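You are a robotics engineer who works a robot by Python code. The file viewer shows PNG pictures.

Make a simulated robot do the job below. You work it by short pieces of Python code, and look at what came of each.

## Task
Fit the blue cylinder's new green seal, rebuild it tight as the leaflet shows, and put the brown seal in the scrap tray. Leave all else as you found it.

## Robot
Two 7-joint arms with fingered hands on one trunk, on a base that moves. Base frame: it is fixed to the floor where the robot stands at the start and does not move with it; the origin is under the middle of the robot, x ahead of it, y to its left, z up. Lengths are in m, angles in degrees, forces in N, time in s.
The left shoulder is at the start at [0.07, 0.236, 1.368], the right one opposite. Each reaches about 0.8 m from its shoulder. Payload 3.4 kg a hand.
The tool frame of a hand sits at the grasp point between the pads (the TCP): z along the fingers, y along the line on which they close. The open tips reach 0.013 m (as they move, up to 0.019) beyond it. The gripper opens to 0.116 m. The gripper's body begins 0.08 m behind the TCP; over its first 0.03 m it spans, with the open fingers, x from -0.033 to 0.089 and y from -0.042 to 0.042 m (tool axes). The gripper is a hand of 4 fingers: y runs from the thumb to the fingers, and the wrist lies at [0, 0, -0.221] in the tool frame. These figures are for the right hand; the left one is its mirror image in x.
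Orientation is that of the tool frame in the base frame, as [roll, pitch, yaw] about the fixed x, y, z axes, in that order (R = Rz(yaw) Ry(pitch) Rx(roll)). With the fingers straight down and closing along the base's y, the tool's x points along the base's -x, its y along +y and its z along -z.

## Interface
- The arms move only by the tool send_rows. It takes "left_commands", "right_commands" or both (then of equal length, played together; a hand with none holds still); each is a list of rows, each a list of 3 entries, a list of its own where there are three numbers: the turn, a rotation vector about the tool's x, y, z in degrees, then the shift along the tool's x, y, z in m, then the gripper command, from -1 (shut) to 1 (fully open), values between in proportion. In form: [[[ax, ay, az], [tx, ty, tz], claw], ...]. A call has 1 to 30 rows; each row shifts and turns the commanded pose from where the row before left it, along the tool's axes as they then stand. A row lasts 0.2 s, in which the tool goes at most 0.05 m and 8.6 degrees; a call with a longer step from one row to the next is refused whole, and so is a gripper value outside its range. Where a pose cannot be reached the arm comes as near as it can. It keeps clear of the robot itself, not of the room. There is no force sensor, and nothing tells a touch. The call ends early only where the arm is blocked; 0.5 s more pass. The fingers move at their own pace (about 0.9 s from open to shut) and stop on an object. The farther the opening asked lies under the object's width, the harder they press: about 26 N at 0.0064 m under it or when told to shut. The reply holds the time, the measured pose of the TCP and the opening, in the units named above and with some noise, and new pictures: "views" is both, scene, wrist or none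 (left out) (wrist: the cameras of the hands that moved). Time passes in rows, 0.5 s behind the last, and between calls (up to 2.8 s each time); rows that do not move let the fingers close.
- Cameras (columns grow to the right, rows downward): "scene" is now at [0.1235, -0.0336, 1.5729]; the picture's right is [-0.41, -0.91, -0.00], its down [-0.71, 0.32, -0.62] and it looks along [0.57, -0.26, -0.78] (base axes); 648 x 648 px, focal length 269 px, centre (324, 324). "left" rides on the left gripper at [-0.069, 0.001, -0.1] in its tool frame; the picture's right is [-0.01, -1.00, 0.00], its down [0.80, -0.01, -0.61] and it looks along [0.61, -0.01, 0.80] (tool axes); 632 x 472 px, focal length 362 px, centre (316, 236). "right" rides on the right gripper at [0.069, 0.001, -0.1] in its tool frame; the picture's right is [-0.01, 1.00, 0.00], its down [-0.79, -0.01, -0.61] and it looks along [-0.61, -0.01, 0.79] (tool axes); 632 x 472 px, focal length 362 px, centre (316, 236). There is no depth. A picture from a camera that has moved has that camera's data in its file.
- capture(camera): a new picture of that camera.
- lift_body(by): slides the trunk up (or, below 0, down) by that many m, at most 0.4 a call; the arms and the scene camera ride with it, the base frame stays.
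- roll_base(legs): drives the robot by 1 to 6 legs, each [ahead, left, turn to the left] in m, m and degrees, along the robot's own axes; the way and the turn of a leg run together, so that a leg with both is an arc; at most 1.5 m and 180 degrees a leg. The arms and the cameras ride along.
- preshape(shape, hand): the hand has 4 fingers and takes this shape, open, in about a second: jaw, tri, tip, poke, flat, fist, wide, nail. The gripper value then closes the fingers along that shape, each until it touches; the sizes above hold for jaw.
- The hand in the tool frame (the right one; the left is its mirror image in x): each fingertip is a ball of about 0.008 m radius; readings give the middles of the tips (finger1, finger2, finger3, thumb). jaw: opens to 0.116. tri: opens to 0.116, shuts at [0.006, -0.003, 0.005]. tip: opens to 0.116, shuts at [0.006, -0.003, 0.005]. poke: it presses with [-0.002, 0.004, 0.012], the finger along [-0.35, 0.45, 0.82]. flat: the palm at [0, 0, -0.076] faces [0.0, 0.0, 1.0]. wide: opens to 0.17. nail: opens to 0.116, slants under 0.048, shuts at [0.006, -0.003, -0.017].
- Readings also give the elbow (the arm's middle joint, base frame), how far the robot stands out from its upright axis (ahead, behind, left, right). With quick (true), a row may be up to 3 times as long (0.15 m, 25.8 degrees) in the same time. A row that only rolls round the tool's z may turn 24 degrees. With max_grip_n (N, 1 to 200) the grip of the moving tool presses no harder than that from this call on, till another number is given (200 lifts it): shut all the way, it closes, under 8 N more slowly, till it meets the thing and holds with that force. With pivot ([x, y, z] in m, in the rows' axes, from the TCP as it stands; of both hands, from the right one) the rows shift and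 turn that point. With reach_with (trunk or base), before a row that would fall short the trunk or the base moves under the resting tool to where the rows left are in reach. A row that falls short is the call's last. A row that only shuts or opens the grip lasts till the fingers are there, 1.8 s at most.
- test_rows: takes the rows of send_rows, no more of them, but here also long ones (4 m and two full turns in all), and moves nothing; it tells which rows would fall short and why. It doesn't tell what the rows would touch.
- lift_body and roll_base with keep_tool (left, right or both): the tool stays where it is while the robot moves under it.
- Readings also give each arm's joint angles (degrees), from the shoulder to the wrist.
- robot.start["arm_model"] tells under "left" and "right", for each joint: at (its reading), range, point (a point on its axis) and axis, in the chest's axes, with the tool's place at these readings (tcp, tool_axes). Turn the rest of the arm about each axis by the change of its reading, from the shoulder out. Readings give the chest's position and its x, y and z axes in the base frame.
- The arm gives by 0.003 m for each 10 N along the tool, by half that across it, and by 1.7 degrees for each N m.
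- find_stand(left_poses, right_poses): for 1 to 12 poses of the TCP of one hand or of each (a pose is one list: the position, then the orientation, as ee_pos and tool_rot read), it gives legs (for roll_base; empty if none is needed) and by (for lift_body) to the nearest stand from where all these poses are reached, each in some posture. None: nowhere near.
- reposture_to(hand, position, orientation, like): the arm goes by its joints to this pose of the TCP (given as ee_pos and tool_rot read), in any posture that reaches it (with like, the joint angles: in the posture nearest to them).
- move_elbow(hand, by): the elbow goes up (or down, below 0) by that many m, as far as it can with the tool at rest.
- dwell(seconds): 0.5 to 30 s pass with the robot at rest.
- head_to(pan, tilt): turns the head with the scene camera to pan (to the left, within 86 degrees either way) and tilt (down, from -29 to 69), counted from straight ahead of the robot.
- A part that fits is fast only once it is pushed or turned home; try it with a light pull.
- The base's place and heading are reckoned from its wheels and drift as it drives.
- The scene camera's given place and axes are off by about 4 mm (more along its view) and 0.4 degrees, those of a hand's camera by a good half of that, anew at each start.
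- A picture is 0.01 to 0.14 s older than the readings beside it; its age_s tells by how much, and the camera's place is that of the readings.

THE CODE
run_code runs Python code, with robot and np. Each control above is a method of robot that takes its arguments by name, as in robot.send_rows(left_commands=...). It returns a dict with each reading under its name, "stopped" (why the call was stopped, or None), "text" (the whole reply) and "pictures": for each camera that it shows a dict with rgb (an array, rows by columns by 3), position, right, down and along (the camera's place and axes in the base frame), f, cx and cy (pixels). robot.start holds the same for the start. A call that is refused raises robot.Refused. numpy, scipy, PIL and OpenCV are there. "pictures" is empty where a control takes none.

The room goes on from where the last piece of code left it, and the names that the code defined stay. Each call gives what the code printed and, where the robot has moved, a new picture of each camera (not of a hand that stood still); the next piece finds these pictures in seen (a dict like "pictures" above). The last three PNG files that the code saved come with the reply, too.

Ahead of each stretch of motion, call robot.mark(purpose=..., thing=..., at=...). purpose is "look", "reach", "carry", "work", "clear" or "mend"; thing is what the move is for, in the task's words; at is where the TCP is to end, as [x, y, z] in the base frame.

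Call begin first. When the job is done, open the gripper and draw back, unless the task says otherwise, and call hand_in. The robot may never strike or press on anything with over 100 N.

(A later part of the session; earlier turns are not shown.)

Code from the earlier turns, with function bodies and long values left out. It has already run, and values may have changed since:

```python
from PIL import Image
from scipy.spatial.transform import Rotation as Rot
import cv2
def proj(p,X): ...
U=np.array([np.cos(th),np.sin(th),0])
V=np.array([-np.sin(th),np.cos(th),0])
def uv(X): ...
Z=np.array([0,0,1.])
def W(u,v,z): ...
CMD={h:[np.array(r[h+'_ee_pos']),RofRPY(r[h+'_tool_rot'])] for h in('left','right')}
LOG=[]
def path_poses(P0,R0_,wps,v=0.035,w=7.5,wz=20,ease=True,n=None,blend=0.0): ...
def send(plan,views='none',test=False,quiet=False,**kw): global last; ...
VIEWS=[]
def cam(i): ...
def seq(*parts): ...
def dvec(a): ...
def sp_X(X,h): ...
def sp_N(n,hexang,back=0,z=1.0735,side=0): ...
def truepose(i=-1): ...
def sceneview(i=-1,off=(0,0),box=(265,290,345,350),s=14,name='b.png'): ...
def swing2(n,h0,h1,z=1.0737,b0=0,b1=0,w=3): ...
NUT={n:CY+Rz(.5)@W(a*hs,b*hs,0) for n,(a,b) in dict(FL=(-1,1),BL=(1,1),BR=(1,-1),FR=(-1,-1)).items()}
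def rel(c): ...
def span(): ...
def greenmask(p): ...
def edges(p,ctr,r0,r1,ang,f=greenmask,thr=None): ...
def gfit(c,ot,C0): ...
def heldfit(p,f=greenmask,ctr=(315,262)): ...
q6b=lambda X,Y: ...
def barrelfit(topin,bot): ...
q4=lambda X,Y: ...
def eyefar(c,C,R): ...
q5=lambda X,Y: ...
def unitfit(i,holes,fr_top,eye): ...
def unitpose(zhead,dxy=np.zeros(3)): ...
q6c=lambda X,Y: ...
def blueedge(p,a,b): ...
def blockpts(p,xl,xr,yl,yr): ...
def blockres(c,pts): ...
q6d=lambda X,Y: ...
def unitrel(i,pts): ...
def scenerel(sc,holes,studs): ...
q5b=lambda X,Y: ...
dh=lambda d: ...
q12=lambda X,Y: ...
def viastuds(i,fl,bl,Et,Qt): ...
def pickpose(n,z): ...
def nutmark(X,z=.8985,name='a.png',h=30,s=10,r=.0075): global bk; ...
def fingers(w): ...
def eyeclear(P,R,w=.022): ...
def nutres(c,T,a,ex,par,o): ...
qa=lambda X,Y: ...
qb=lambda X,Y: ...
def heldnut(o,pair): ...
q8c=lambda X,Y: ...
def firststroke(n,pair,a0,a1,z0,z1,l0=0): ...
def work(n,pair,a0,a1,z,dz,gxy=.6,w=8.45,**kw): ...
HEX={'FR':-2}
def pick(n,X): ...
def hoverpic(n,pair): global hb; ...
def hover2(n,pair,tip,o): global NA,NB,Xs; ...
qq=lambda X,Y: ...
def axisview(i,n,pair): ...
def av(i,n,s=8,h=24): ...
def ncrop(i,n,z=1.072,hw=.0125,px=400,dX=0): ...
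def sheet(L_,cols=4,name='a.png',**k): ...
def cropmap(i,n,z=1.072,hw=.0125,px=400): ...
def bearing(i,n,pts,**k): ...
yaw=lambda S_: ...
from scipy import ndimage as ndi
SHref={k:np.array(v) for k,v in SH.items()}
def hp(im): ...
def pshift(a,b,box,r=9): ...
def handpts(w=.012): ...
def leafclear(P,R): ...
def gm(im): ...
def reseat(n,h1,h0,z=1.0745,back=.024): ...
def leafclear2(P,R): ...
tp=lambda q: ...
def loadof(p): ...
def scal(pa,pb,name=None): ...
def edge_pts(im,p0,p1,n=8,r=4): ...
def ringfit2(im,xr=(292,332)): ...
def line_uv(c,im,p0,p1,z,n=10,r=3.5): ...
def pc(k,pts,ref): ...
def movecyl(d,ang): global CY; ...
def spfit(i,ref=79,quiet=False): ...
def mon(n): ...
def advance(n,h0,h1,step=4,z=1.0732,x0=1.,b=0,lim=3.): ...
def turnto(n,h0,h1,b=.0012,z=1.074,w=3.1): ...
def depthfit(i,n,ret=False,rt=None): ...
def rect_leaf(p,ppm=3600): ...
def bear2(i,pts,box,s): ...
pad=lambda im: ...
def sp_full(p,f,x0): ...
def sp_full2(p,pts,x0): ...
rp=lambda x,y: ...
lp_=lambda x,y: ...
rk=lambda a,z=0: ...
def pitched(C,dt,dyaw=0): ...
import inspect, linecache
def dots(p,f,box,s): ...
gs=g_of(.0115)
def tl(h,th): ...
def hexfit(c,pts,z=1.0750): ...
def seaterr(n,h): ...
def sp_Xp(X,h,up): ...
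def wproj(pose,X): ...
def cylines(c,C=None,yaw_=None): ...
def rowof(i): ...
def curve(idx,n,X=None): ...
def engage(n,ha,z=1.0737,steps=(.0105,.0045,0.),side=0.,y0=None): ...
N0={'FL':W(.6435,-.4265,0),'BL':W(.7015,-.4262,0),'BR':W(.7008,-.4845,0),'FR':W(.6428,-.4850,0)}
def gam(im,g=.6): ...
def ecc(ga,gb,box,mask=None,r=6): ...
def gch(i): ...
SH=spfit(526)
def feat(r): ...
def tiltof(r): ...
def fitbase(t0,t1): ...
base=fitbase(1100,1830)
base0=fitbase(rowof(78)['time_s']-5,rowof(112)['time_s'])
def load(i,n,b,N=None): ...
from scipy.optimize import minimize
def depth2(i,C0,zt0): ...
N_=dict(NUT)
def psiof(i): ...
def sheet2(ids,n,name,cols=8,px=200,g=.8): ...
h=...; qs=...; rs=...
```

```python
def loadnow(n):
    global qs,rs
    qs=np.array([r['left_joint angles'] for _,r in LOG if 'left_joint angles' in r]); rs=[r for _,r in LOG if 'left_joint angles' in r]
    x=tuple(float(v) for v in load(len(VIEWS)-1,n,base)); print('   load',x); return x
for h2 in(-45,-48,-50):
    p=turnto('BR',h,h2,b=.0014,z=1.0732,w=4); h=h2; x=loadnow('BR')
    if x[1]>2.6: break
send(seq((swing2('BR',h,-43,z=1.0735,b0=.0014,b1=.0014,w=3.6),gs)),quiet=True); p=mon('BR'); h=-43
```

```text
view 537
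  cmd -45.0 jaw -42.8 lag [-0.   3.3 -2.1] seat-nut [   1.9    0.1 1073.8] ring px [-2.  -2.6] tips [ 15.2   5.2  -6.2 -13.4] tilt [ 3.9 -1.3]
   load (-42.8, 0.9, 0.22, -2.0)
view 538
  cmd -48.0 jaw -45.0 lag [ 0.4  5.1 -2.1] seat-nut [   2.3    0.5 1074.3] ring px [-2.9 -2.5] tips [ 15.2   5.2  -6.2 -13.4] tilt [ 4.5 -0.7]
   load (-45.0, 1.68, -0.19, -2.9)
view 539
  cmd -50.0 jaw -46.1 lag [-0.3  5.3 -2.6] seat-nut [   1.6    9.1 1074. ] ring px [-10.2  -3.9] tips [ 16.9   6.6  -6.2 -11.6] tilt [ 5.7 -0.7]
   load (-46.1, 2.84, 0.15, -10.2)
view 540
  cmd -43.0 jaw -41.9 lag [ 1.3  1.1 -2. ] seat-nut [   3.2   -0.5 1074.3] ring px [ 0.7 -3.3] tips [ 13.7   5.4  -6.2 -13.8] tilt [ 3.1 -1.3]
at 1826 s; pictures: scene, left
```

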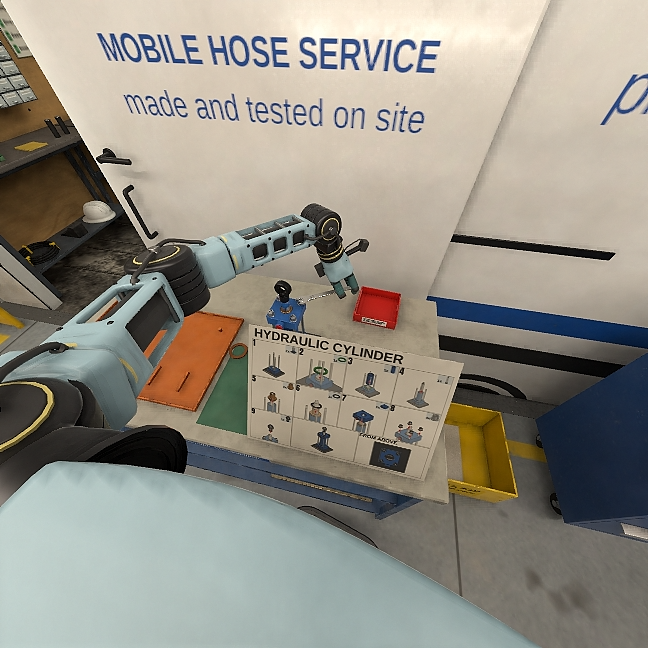

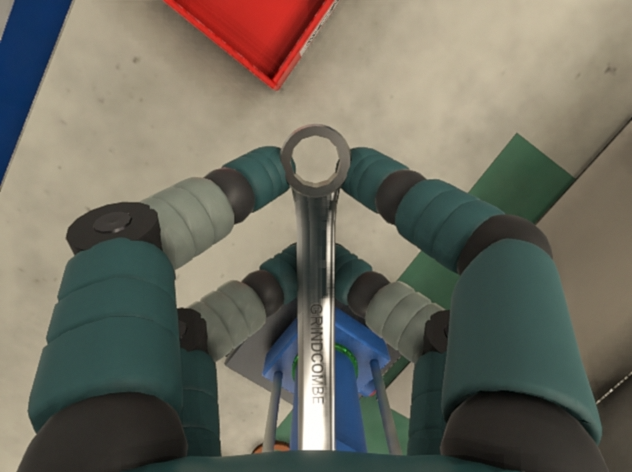

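```python
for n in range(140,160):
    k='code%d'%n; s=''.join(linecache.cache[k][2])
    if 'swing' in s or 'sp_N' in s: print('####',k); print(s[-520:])
base00=fitbase(60,140)
for r in rs:
    if 236<r['time_s']<262:
        d=np.r_[tiltof(r)-base0(r),0]; R=Rot.from_euler('xyz',r['left_tool_rot'],degrees=True).as_matrix(); hh=R@SHref['R'][:,0]; hcur=np.degrees(np.arctan2(hh@V,hh@U))
        print(r['time_s'],uv(np.array(r['left_ee_pos'])+R@SHref['nut']).round(4),round(hcur+15,1),round(d@dvec(hcur+90),2),round(d@dvec(hcur),2))
```

```text
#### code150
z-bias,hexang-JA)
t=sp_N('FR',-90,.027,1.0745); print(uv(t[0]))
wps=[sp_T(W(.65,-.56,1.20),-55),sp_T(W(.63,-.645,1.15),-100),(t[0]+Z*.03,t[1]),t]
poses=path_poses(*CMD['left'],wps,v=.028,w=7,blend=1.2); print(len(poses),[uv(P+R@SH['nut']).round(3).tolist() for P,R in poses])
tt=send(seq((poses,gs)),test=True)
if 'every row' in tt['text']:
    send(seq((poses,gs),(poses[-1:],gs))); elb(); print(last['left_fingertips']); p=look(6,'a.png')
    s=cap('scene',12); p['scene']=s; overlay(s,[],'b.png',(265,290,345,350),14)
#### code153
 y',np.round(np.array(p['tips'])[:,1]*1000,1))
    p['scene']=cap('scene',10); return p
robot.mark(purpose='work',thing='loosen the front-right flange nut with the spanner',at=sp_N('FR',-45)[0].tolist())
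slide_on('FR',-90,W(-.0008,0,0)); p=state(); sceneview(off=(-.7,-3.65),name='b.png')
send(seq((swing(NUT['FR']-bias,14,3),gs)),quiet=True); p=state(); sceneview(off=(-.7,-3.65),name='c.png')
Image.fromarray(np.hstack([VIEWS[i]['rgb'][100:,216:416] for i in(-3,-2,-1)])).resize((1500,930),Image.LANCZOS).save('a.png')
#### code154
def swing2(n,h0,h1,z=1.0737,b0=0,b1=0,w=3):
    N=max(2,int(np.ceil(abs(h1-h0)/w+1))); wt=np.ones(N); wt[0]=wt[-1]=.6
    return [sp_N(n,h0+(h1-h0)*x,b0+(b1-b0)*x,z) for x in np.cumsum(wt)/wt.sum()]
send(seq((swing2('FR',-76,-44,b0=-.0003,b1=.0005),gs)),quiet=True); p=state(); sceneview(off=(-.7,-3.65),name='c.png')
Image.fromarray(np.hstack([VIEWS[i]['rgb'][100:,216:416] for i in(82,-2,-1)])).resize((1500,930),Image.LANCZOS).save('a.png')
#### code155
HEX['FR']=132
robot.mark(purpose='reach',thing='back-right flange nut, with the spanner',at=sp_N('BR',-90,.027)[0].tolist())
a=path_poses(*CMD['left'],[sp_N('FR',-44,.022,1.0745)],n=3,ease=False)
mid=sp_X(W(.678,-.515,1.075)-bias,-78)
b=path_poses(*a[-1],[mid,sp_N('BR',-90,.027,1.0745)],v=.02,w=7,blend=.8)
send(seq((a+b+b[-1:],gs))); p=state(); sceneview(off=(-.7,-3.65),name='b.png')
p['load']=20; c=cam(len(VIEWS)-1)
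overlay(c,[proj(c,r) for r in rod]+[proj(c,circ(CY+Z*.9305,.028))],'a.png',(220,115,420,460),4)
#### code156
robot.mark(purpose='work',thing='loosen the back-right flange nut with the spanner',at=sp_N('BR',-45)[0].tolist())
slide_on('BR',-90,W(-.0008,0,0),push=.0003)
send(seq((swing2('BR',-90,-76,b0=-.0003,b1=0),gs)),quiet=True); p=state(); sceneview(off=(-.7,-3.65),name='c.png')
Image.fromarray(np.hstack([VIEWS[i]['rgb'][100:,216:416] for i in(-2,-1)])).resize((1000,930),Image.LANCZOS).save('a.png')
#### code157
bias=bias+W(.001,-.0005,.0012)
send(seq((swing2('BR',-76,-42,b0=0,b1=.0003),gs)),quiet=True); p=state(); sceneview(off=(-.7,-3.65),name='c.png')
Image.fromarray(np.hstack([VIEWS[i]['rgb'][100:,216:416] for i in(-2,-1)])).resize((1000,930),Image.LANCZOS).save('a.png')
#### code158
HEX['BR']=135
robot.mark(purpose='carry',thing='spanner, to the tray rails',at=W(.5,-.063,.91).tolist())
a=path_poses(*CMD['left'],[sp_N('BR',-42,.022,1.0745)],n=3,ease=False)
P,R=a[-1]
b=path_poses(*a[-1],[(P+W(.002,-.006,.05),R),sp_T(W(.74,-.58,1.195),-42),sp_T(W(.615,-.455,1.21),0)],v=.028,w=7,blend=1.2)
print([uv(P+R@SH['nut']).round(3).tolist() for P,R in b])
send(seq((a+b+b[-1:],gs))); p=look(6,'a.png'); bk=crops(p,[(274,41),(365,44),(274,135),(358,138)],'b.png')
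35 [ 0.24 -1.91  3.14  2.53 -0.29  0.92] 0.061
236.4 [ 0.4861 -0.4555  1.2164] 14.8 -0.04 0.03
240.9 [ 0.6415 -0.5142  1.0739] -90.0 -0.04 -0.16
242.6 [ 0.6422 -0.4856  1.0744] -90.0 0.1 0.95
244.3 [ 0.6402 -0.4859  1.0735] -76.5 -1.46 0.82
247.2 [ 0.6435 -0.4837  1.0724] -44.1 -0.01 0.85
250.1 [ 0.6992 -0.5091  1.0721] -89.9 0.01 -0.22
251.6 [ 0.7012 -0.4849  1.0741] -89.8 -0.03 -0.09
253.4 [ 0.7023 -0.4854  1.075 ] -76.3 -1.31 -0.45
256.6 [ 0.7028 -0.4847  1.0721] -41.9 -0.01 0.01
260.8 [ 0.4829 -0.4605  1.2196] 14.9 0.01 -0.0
at 1826 s; pictures: none, as the robot has not moved
```

```python
robot.mark(purpose='mend',thing='front-right flange nut, which binds past its seat',at=[float(x) for x in sp_N('FR',-75)[0]])
HEX['BR']=19; hf_=-75
a=path_poses(*CMD['left'],[sp_N('BR',-42,.024,1.0745)],n=3,ease=False)
bias=W(.0005,-.0003,.0008)
t0=sp_N('FR',hf_,.024,1.0745)
b=path_poses(*a[-1],[sp_X(W(.712,-.516,1.077)-bias,-66),sp_X(W(.675,-.517,1.077)-bias,-80),t0],v=.02,w=6,blend=.7); print([uv(P+R@SH['nut']).round(3).tolist() for P,R in a+b],[leafclear2(*q)[0] for q in b])
tt=send(seq((a+b+[sp_N('FR',hf_,0)],gs)),test=True)
if 'every row' in tt['text']:
    send(seq((a+b+b[-1:],gs)),quiet=True); p=mon('FR'); _=spfit(len(VIEWS)-1); print(seaterr('FR',hf_)); sceneview(off=(-.9,-3.55),box=(280,298,330,330),s=24,name='a.png')
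```

```text
[[0.711, -0.492, 1.072], [0.717, -0.497, 1.072], [0.722, -0.502, 1.073], [0.72, -0.505, 1.073], [0.715, -0.51, 1.075], [0.709, -0.514, 1.076], [0.7, -0.515, 1.076], [0.69, -0.515, 1.076], [0.68, -0.516, 1.076], [0.671, -0.514, 1.076], [0.662, -0.51, 1.075], [0.655, -0.506, 1.074], [0.651, -0.504, 1.074]] [170, 159, 146, 130, 114, 98, 82, 67, 54, 47]
every row is in reach
left fingertips at the last pose, as now bent (base frame): [[0.51, -0.755, 1.067], [0.508, -0.717, 1.058], [0.498, -0.715, 1.058], [0.483, -0.749, 1.066]]
view 541
  cmd -75.0 jaw -72.3 lag [-3.4  0.8  0.3] seat-nut [  20.4    5.4 1078.1] ring px [ 1.1 -3.2] tips [ 13.7   5.4  -6.2 -13.8] tilt [ 2.8 -1.2]
541 [('IN', [4.2, -2.7], 0.49), ('CO', [4.5, -2.7], 0.59), ('BE', [5.3, -2.9], 0.53)] ring [ 1.08 -3.25  0.46] rot [-0.07 -0.3  -1.12] seat [117.7  -3.9 -51.5]
[21.1 -0.1]
jaw seat [ 0.6507 -0.5009  1.0759]
at 1829 s; pictures: scene, left, a.png
```

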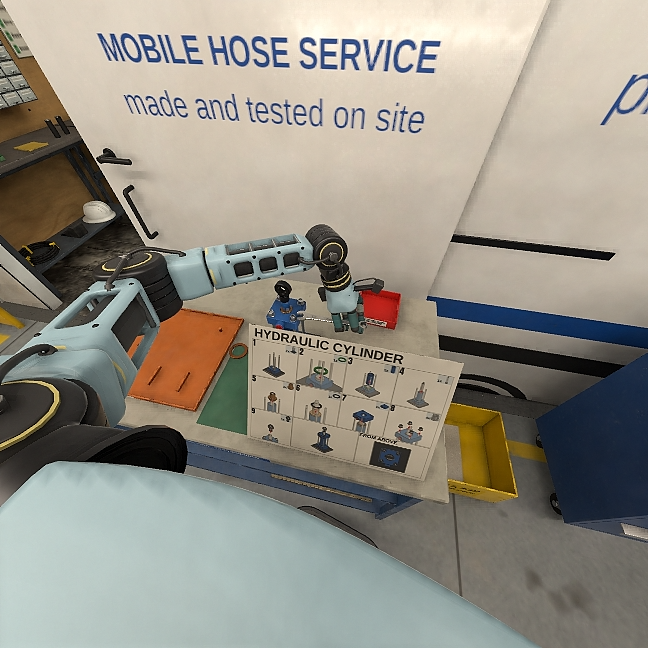

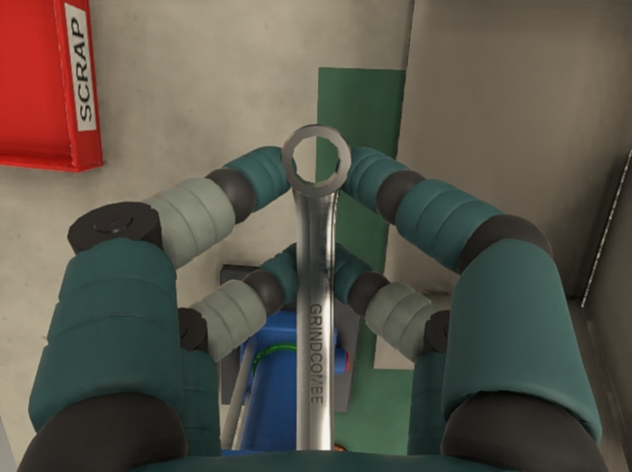

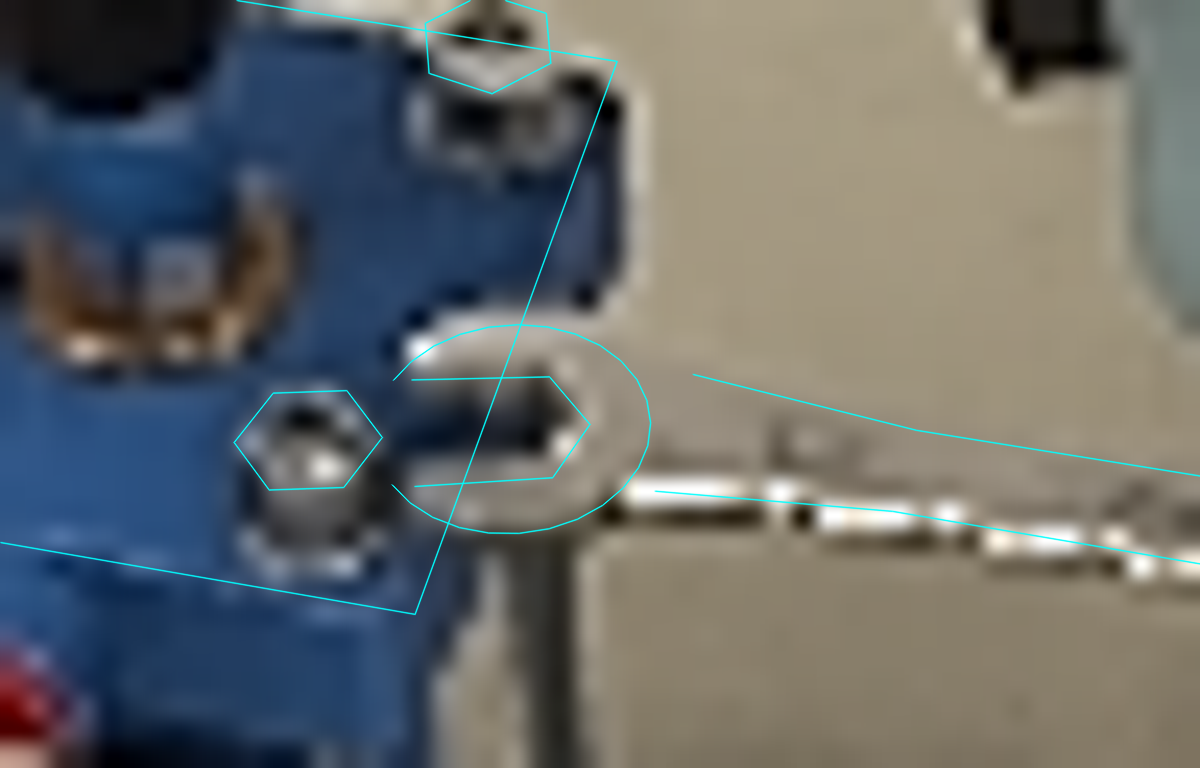

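```python
SH=spfit(541); P,R=truepose(); bias=P+R@SH['nut']-(CMD['left'][0]+CMD['left'][1]@SH['nut']); bias=bias+dvec(hf_)*.002+Z*.0008; print(uv(bias)*1000)
ok=engage('FR',hf_,z=1.0732,steps=(.0105,.0055,.0018)); h=hf_
sceneview(off=(-.9,-3.55),box=(280,298,330,330),s=24,name='a.png')
```

```text
541 [('IN', [4.2, -2.7], 0.49), ('CO', [4.5, -2.7], 0.59), ('BE', [5.3, -2.9], 0.53)] ring [ 1.08 -3.25  0.46] rot [-0.07 -0.3  -1.12] seat [117.7  -3.9 -51.5]
[0.4847 0.9868 3.0386]
view 542
  cmd -75.0 jaw -73.8 lag [-1.3 -0.3 -2. ] seat-nut [   8.8    2.3 1072. ] ring px [ 1.7 -3.1] tips [ 13.6   4.7  -6.7 -13.8] tilt [ 2.8 -1.3]
[ 9.1 -0.1]
view 543
  cmd -75.0 jaw -74.0 lag [-0.8  0.4 -2. ] seat-nut [   4.6    1.2 1071.6] ring px [ 1.7 -3.2] tips [ 14.3   4.7  -6.7 -13.8] tilt [ 2.8 -1.2]
[ 4.8 -0. ]
view 544
  cmd -75.0 jaw -75.5 lag [-0.7 -2.7 -2.5] seat-nut [   1.2   -1.5 1071.7] ring px [ 2.  -3.7] tips [ 14.3   4.7  -6.7 -13.8] tilt [ 2.8 -1.4]
[ 0.8 -1.7]
CHECK
jaw seat [ 0.6413 -0.4821  1.0715]
at 1832 s; pictures: scene, left, a.png
```

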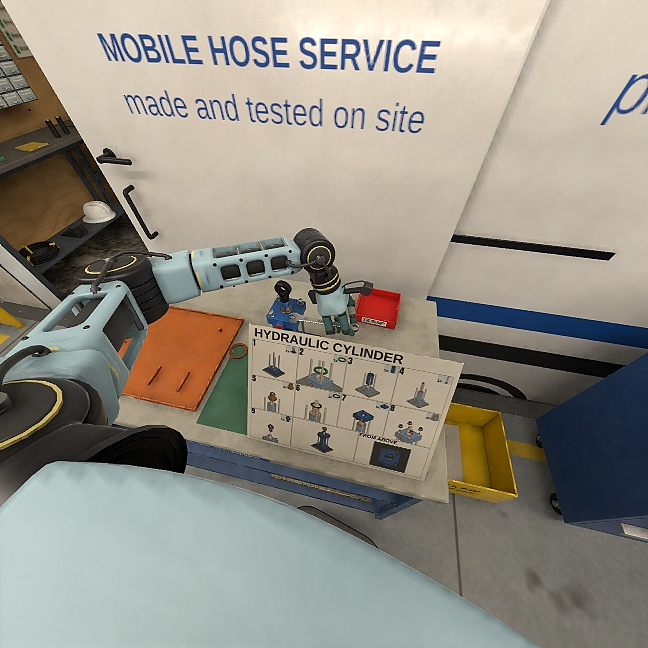

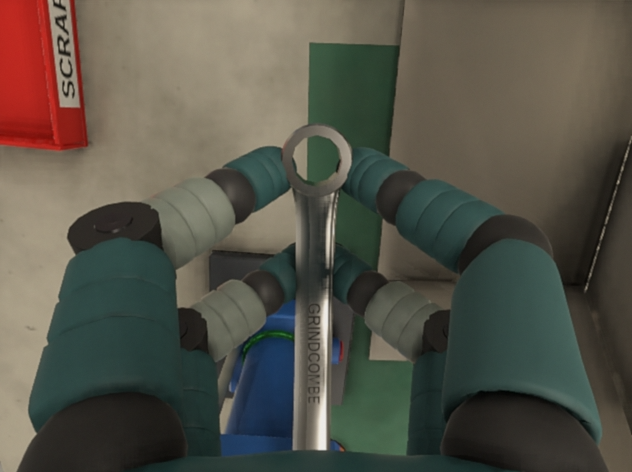

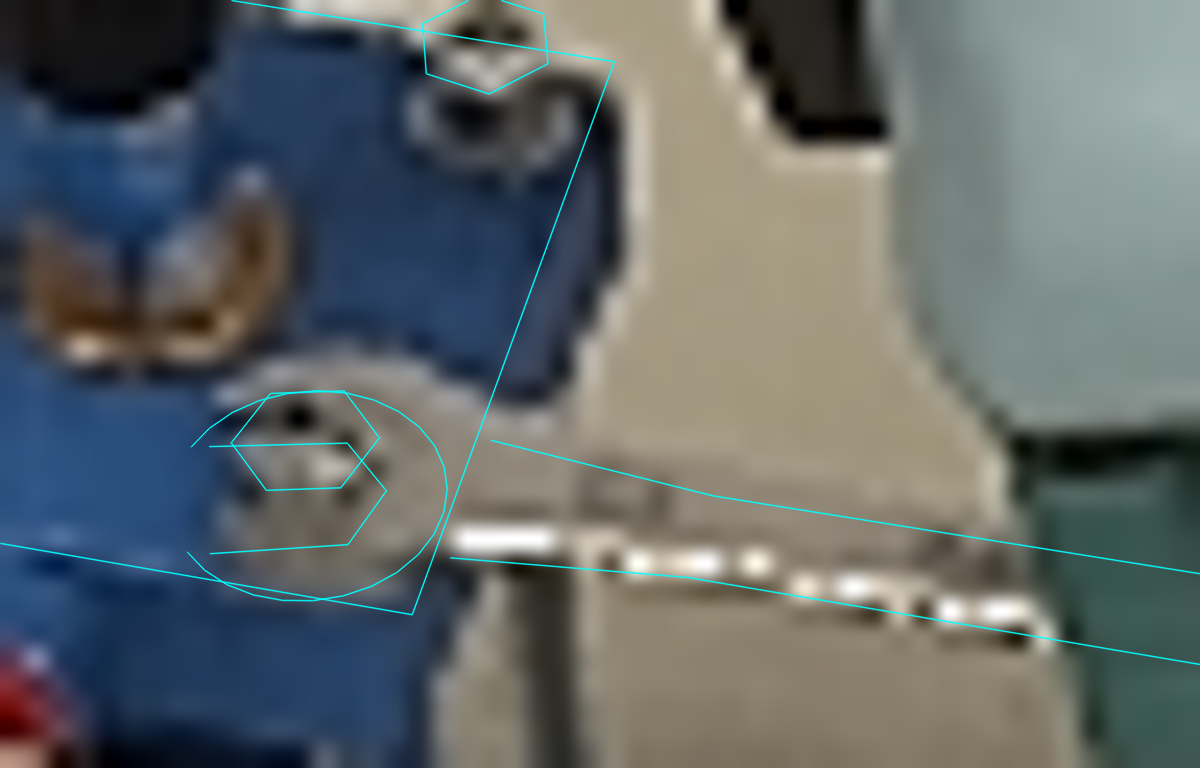

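```python
bB=W(.0005,.0002,.0015); bA=W(-.0006,.0012,.0012)
def ccw(hs,lim=17):
    global h,bias
    for h2 in hs:
        s=min(1,max(0,(h2+19)/(-61))); bias=bA*(1-s)+bB*s
        send(seq((swing2('FR',h,h2,z=1.0732,b0=.0012+.0006*s,b1=.0012+.0006*s,w=3.2),gs)),quiet=True); p=mon('FR'); h=h2; x=loadnow('FR')
        if x[3]>lim or p['S']['px'][1]<-7.5 or abs(x[1])>4: print('CHECK'); return False
    return True
ccw((-70,-66,-62,-56))
```

```text
view 545
  cmd -70.0 jaw -71.5 lag [ 0.  -3.9 -2.1] seat-nut [   1.8   -0.4 1071.5] ring px [ 6.3 -3.4] tips [ 13.2   5.1  -6.6 -14.5] tilt [ 1.2 -1.3]
   load (-71.5, -1.47, 0.23, 6.3)
view 546
  cmd -66.0 jaw -68.4 lag [-0.3 -4.8 -1.2] seat-nut [   1.9    0.  1072.2] ring px [11.6 -4.8] tips [ 10.7   3.7  -5.7 -16.8] tilt [ 0.6 -1.6]
   load (-68.4, -2.08, 0.49, 11.6)
view 547
  cmd -62.0 jaw -64.2 lag [-0.1 -4.4 -1.8] seat-nut [   1.7   -0.4 1071.2] ring px [10.3 -3.8] tips [ 10.7   3.7  -5.7 -16.8] tilt [ 0.4 -1.7]
   load (-64.2, -2.34, 0.43, 10.3)
view 548
  cmd -56.0 jaw -58.3 lag [ 0.1 -4.8  0.2] seat-nut [   2.1   -0.3 1073.2] ring px [10.4 -4.8] tips [ 10.7   3.7  -5.7 -16.8] tilt [ 0.7 -1.8]
   load (-58.3, -2.11, 0.32, 10.4)
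at 1837 s; pictures: scene, left
```

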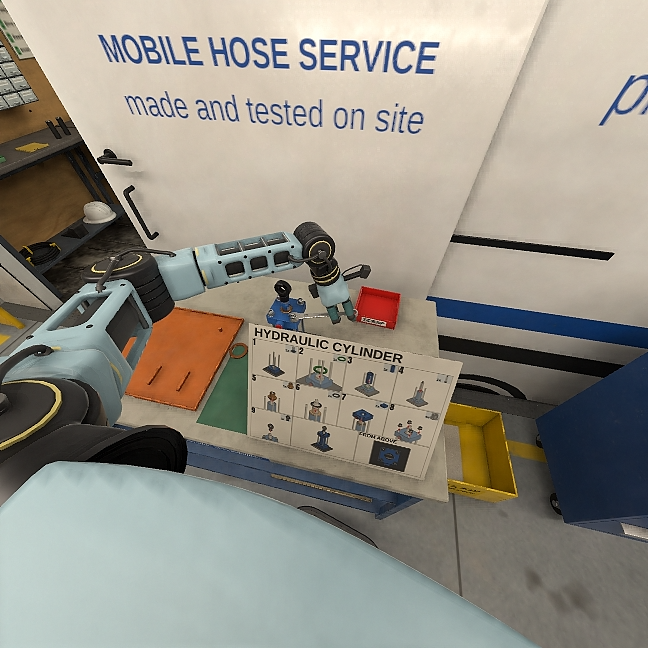

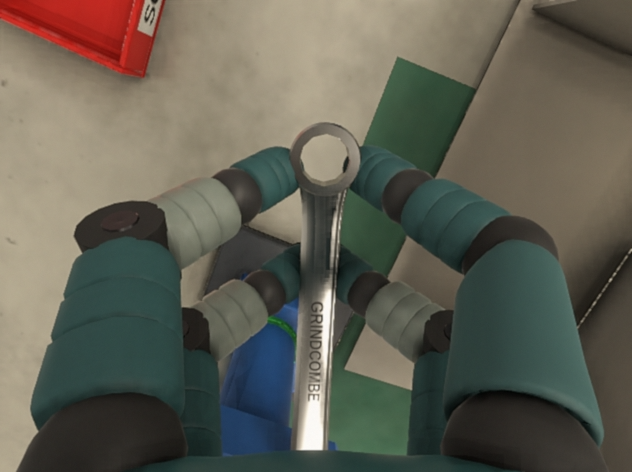

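```python
ccw((-46,-35,-24,-14))
```

```text
view 549
  cmd -46.0 jaw -48.4 lag [-0.7 -5.4  0.2] seat-nut [   1.4   -0.3 1072.9] ring px [ 9.4 -5.3] tips [ 11.6   3.7  -6.2 -16.8] tilt [ 1.3 -2.5]
   load (-48.4, -1.78, 0.79, 9.4)
view 550
  cmd -35.0 jaw -36.4 lag [-0.5 -3.  -2.7] seat-nut [   1.4   -0.2 1071.1] ring px [ 8.6 -5.1] tips [ 11.6   3.7  -6.5 -16.8] tilt [ 1.5 -2.5]
   load (-36.4, -1.78, 0.49, 8.6)
view 551
  cmd -24.0 jaw -25.2 lag [ 0.4 -2.4  0.7] seat-nut [   2.5   -0.3 1072.8] ring px [ 8.4 -6. ] tips [ 11.6   3.7  -6.5 -16.8] tilt [ 2.6 -3.1]
   load (-25.2, -1.41, 1.29, 8.4)
view 552
  cmd -14.0 jaw -14.6 lag [-1.1 -1.  -0.2] seat-nut [   0.7    0.4 1072.7] ring px [ 7.5 -5.5] tips [ 11.5   3.7  -6.5 -16.8] tilt [ 2.6 -2.6]
   load (-14.6, -1.29, 0.69, 7.5)
at 1843 s; pictures: scene, left
```

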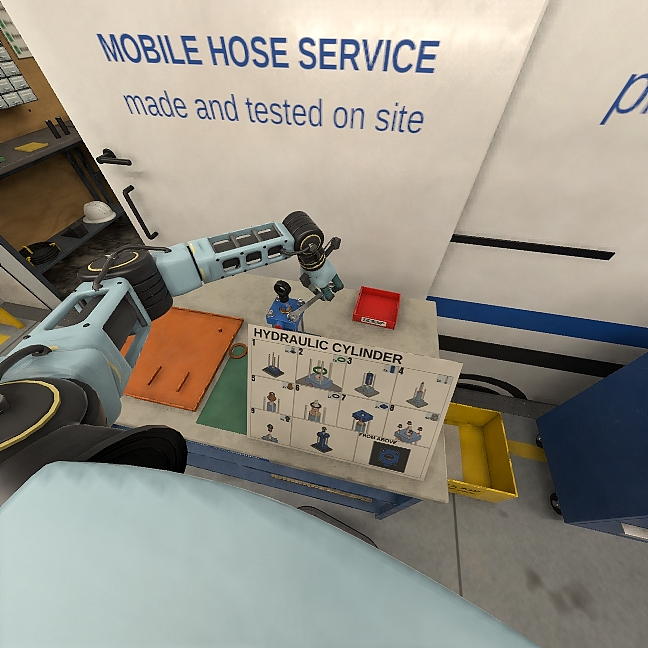

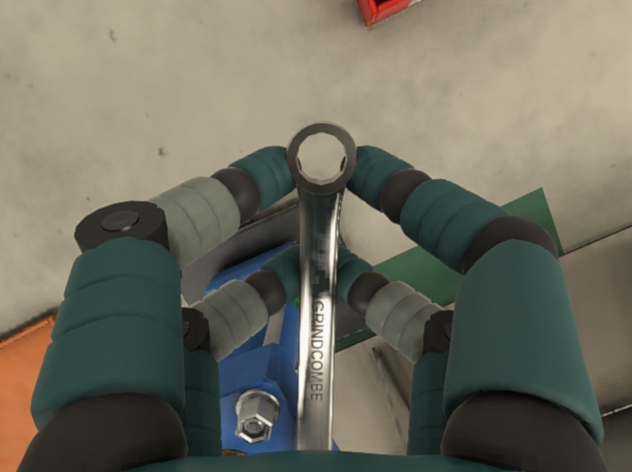

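```python
un=swing2('FR',h,-19,z=1.0735,b0=.002,b1=.0025,w=4)[-2:]
a=path_poses(*un[-1],[sp_N('FR',-19,.025,1.074)],n=3,ease=False); hf_=-78
bias=W(.0005,.0002,.002); b=swing2('FR',-19,hf_,z=1.074,b0=.025,b1=.025,w=7.5)
send(seq((un+a+b+b[-1:],gs)),quiet=True); p=mon('FR'); _=spfit(len(VIEWS)-1); print(seaterr('FR',hf_)); HEX['FR']=hf_; sceneview(off=(-.9,-3.55),box=(280,298,330,330),s=24,name='a.png')
```

```text
view 553
  cmd -78.0 jaw -76.2 lag [-1.9 -2.1 -4.2] seat-nut [  22.8    3.4 1070. ] ring px [-0.6 -4.8] tips [ 13.6   4.6  -6.  -15.1] tilt [ 2.8 -1.2]
553 [('GR', [2.8, -4.2], 0.52), ('IN', [3.2, -4.2], 0.67), ('CO', [3.8, -4.2], 0.71), ('BE', [-5.5, -5.0], 0.52)] ring [-0.61 -4.83  0.56] rot [ 0.2  -0.7  -1.28] seat [117.5  -3.6 -50.5]
[22.9 -2.7]
jaw seat [ 0.6469 -0.5035  1.0708]
at 1847 s; pictures: scene, left, a.png
```

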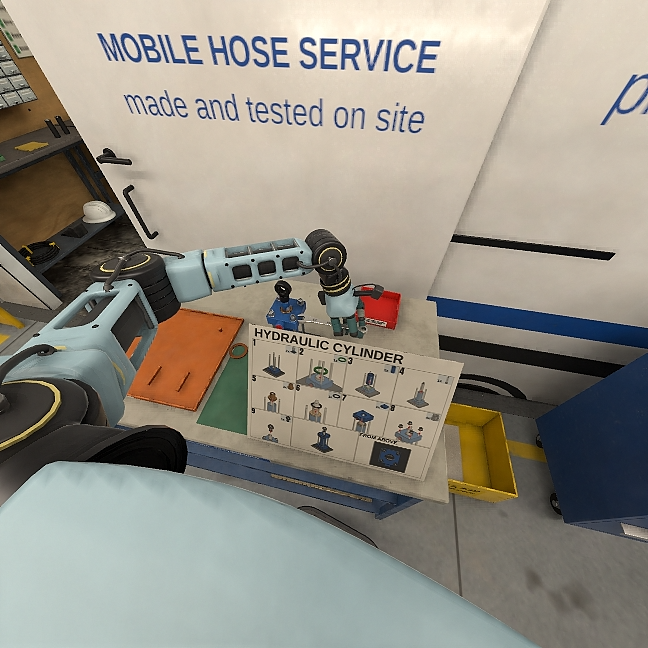

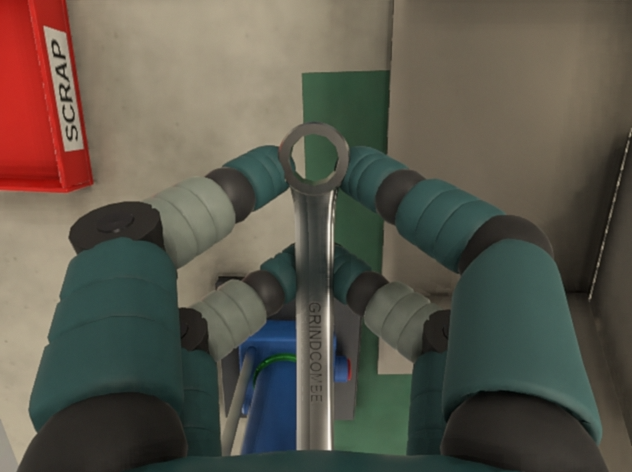

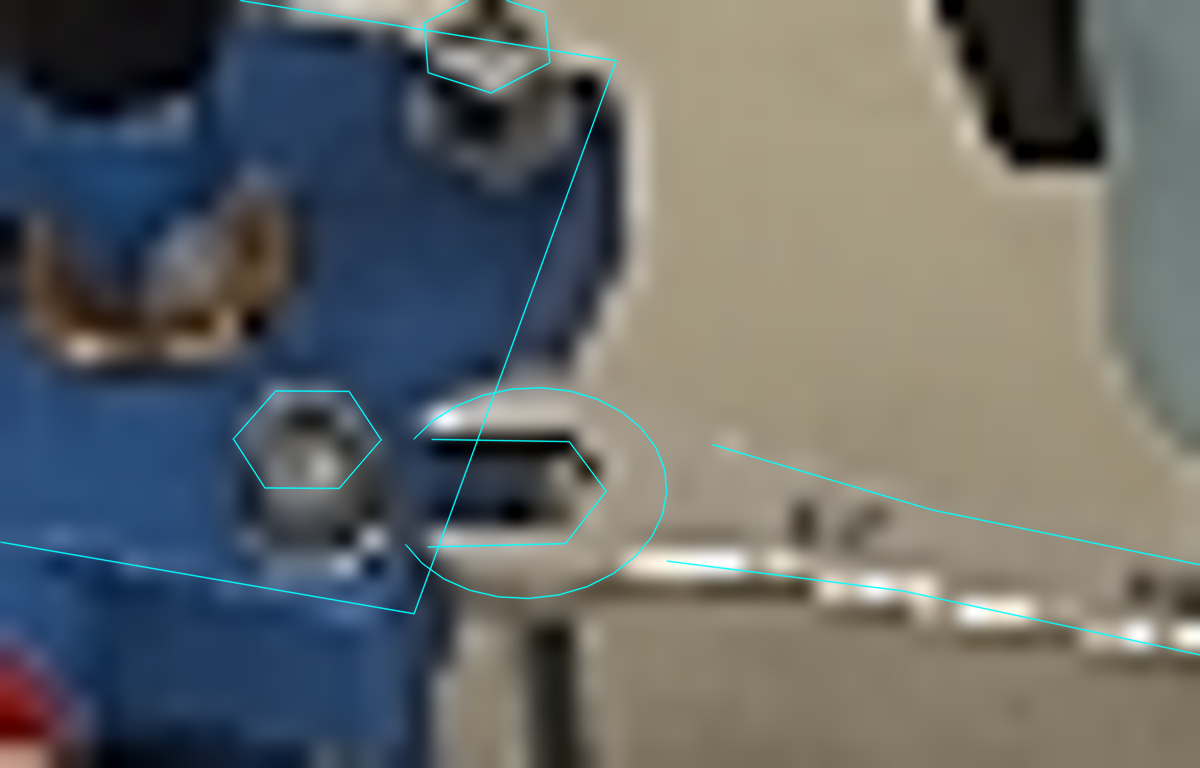

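```python
SH=spfit(553,quiet=True); P,R=truepose(); bn=P+R@SH['nut']-(CMD['left'][0]+CMD['left'][1]@SH['nut']); bias=.75*bn+.25*bias+dvec(hf_)*.001; print(uv(bias)*1000)
ok=engage('FR',hf_,z=1.0732,steps=(.0115,.0055,.0022)); h=hf_
if ok:
    bB=bias.copy(); bB[2]=.0005; bB=.5*bB+.5*W(.0005,.0002,.0005); bA=W(-.0015,.002,.001)
    ccw((-70,-64,-58,-52,-44))
else: sceneview(off=(-.9,-3.55),box=(280,298,330,330),s=24,name='a.png')
```

```text
[-1.7718  0.6917 -0.3678]
view 554
  cmd -78.0 jaw -76.6 lag [-1.7  0.3  0.1] seat-nut [   9.4    2.7 1074.7] ring px [ 1.  -4.6] tips [ 13.6   4.6  -6.  -14. ] tilt [ 2.8 -1.4]
[9.8 0.1]
view 555
  cmd -78.0 jaw -77.5 lag [-1.7 -0.8  0.2] seat-nut [   3.7    0.3 1075.1] ring px [ 1.  -4.5] tips [ 13.6   4.6  -6.  -14. ] tilt [ 2.8 -1.2]
[ 3.6 -0.6]
view 556
  cmd -78.0 jaw -77.6 lag [-0.9 -0.1  0.5] seat-nut [   1.6    0.2 1075.2] ring px [ 1.  -5.7] tips [ 13.6   4.6  -6.  -14. ] tilt [ 2.7 -1.8]
[ 1.6 -0.2]
view 557
  cmd -70.0 jaw -71.6 lag [-0.8 -3.9 -0.3] seat-nut [   1.4   -0.7 1075. ] ring px [ 5.  -6.4] tips [ 13.3   4.6  -6.3 -15.2] tilt [ 1.4 -1.8]
   load (-71.6, -1.21, 0.71, 5.0)
view 558
  cmd -64.0 jaw -64.6 lag [-0.5 -1.6  0.6] seat-nut [   1.8    0.7 1075.6] ring px [ 4.5 -7.4] tips [ 12.9   4.6  -5.9 -15.2] tilt [ 1.8 -1.9]
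   load (-64.6, -0.91, 0.65, 4.5)
view 559
  cmd -58.0 jaw -59.1 lag [-1.1 -2.8  0.5] seat-nut [   1.6   -0.4 1076. ] ring px [ 4.7 -8.6] tips [ 12.9   4.6  -5.9 -14.8] tilt [ 2.  -2.4]
   load (-59.1, -0.83, 1.07, 4.7)
CHECK
at 1855 s; pictures: scene, left
```

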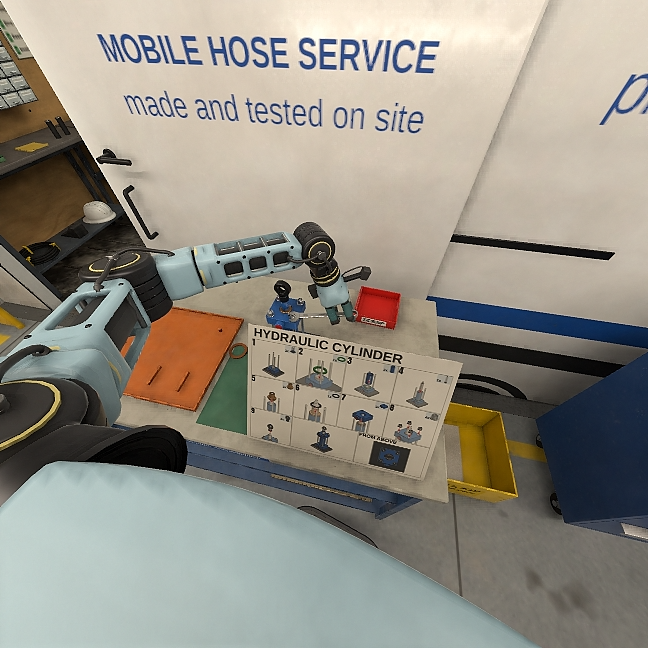

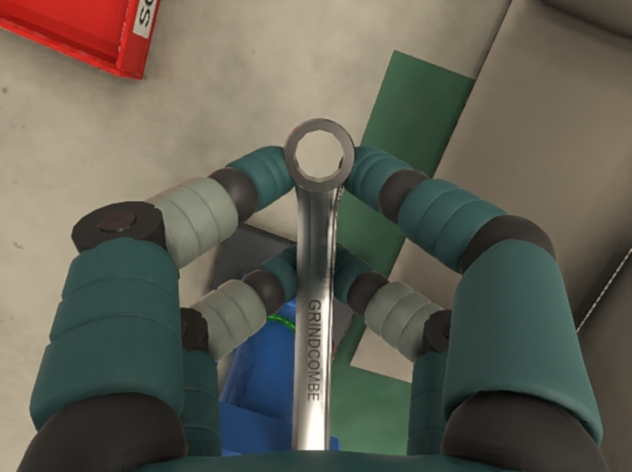

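```python
SH=spfit(559); bB=bB+Z*.002; bA=bA+Z*.001
def ccw(hs,lim=17,b=.0035):
    global h,bias
    for h2 in hs:
        s=min(1,max(0,(h2+19)/(-61))); bias=bA*(1-s)+bB*s
        send(seq((swing2('FR',h,h2,z=1.0732,b0=b,b1=b,w=3.6),gs)),quiet=True); p=mon('FR'); h=h2; x=loadnow('FR')
        if x[3]>lim or p['S']['px'][1]<-9.3 or abs(x[1])>4 or x[2]>.6: print('CHECK'); return False
    return True
ccw((-52,-43,-33,-23,-14))
```

```text
559 [('GR', [2.7, -6.6], 0.42), ('IN', [2.3, -6.4], 0.5), ('CO', [2.2, -6.2], 0.64), ('BE', [1.9, -6.1], 0.64)] ring [ 4.7  -8.58  0.83] rot [-0.03 -0.22  0.49] seat [116.3  -0.9 -51.2]
view 560
  cmd -52.0 jaw -52.2 lag [-1.5 -2.4 -1.7] seat-nut [   1.7   -0.9 1074.8] ring px [ 4.9 -7.7] tips [ 12.9   4.9  -5.9 -14.8] tilt [ 1.9 -1.4]
   load (-52.2, -0.88, -0.06, 4.9)
view 561
  cmd -43.0 jaw -42.4 lag [-2.1 -0.5 -1.7] seat-nut [   1.    -0.7 1074.2] ring px [ 4.4 -7.2] tips [ 12.9   4.6  -5.6 -14.8] tilt [ 2.2 -1.4]
   load (-42.4, -0.62, -0.1, 4.4)
view 562
  cmd -33.0 jaw -31.7 lag [-0.7  1.4 -1.3] seat-nut [   2.4    0.2 1074.4] ring px [ 4.2 -6.7] tips [ 12.9   5.1  -5.6 -14.8] tilt [ 2.2 -1.2]
   load (-31.7, -0.54, -0.4, 4.2)
view 563
  cmd -23.0 jaw -21.9 lag [-1.5  0.7 -0.8] seat-nut [   1.5   -0.4 1074.6] ring px [ 3.6 -6.7] tips [ 12.9   5.1  -5.6 -15.6] tilt [ 2.7 -1.7]
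   load (-21.9, -0.48, 0.23, 3.6)
view 564
  cmd -14.0 jaw -12.3 lag [-0.7  2.1  0.1] seat-nut [   2.     0.7 1075.2] ring px [ 2.2 -5.6] tips [ 13.8   5.1  -5.6 -14.3] tilt [ 2.5 -1.3]
   load (-12.3, -0.37, -0.27, 2.2)
at 1862 s; pictures: scene, left
```

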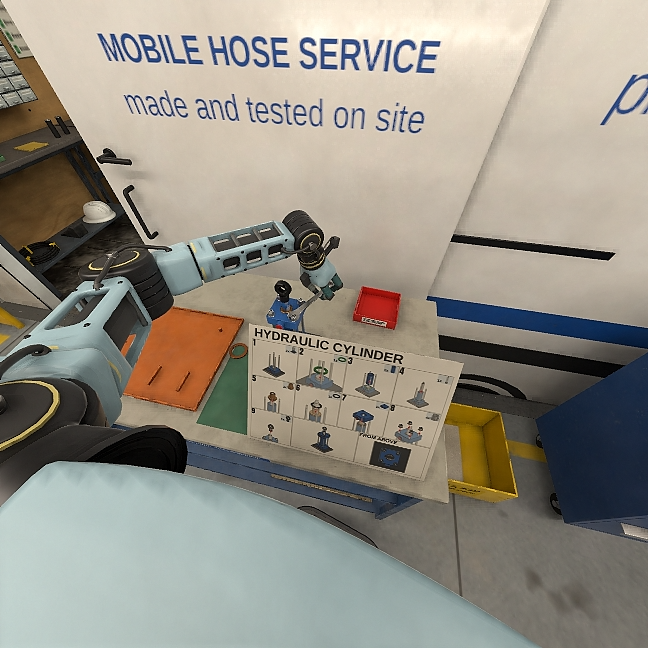

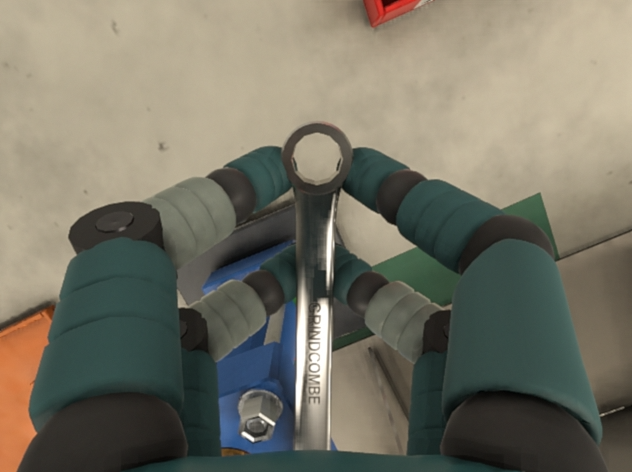

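```python
N_=dict(NUT); NUT.update(N0)
LL=[(i,'FR') for i in(3,4,5,6,7,8,9,10,11,12,92,93,94,99,100,101)]+[(i,'FL') for i in(3,4,10,23,24,92)]+[(i,'BR') for i in(6,7,8,9,11,12)]+[(i,'BL') for i in(4,6,9,11)]
sheet(LL,cols=8,px=200,hw=.013,z=1.074); NUT.update(N_)
```

```text
at 1862 s; pictures: a.png
```

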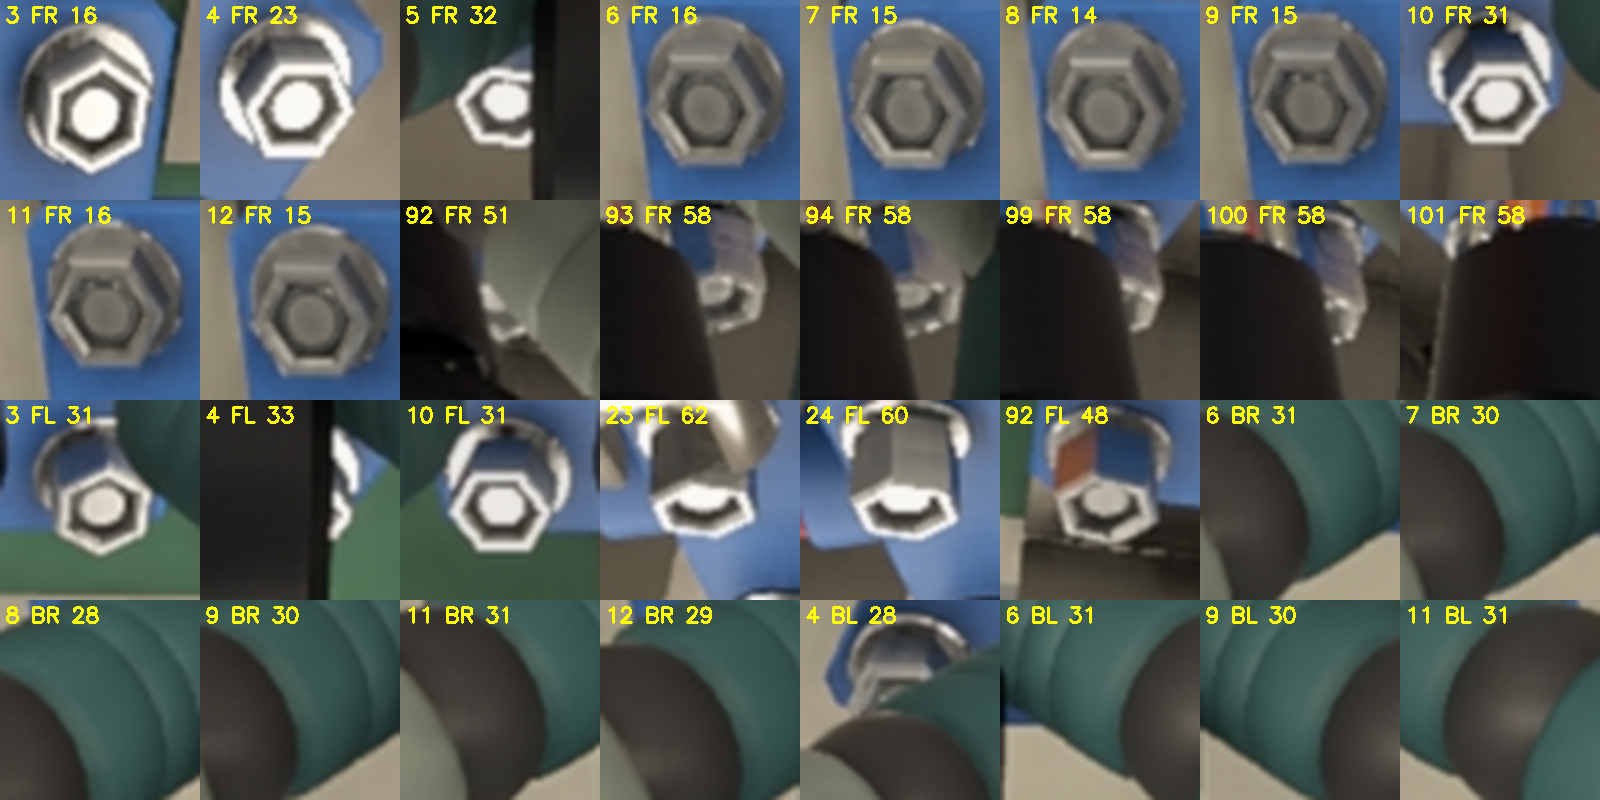

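```python
SH=spfit(564)
un=swing2('FR',h,-17,z=1.0732,b0=.0035,b1=.004,w=4)[-1:]
a=path_poses(*un[-1],[sp_N('FR',-17,.026,1.0737)],n=3,ease=False); hf_=-76
bias=W(-.0015,.0012,0); b=swing2('FR',-17,hf_,z=1.074,b0=.026,b1=.025,w=7.5)
send(seq((un+a+b+b[-1:],gs)),quiet=True); p=mon('FR'); _=spfit(len(VIEWS)-1); e=seaterr('FR',hf_); print(e); HEX['FR']=hf_; sceneview(off=(-.9,-3.55),box=(280,298,330,330),s=24,name='a.png')
```

```text
564 [('IN', [1.9, -3.6], 0.42), ('CO', [2.4, -3.2], 0.62), ('BE', [2.7, -2.9], 0.55)] ring [ 2.22 -5.62  0.59] rot [-0.17  0.22 -0.14] seat [116.7  -1.9 -52.5]
view 565
  cmd -76.0 jaw -73.5 lag [-0.8  0.6 -2.7] seat-nut [  23.5    6.4 1070.6] ring px [ 2.1 -5.8] tips [ 13.8   5.1  -5.6 -14.3] tilt [ 2.9 -1.3]
565 [('GR', [2.1, -4.8], 0.47), ('IN', [2.1, -4.8], 0.58), ('CO', [2.0, -4.8], 0.71), ('BE', [2.1, -4.9], 0.54)] ring [ 2.12 -5.78  0.7 ] rot [-0.02 -0.45 -0.11] seat [117.2  -1.6 -50.9]
[24.4  0.1]
jaw seat [ 0.6508 -0.5045  1.0723]
at 1865 s; pictures: scene, left, a.png
```

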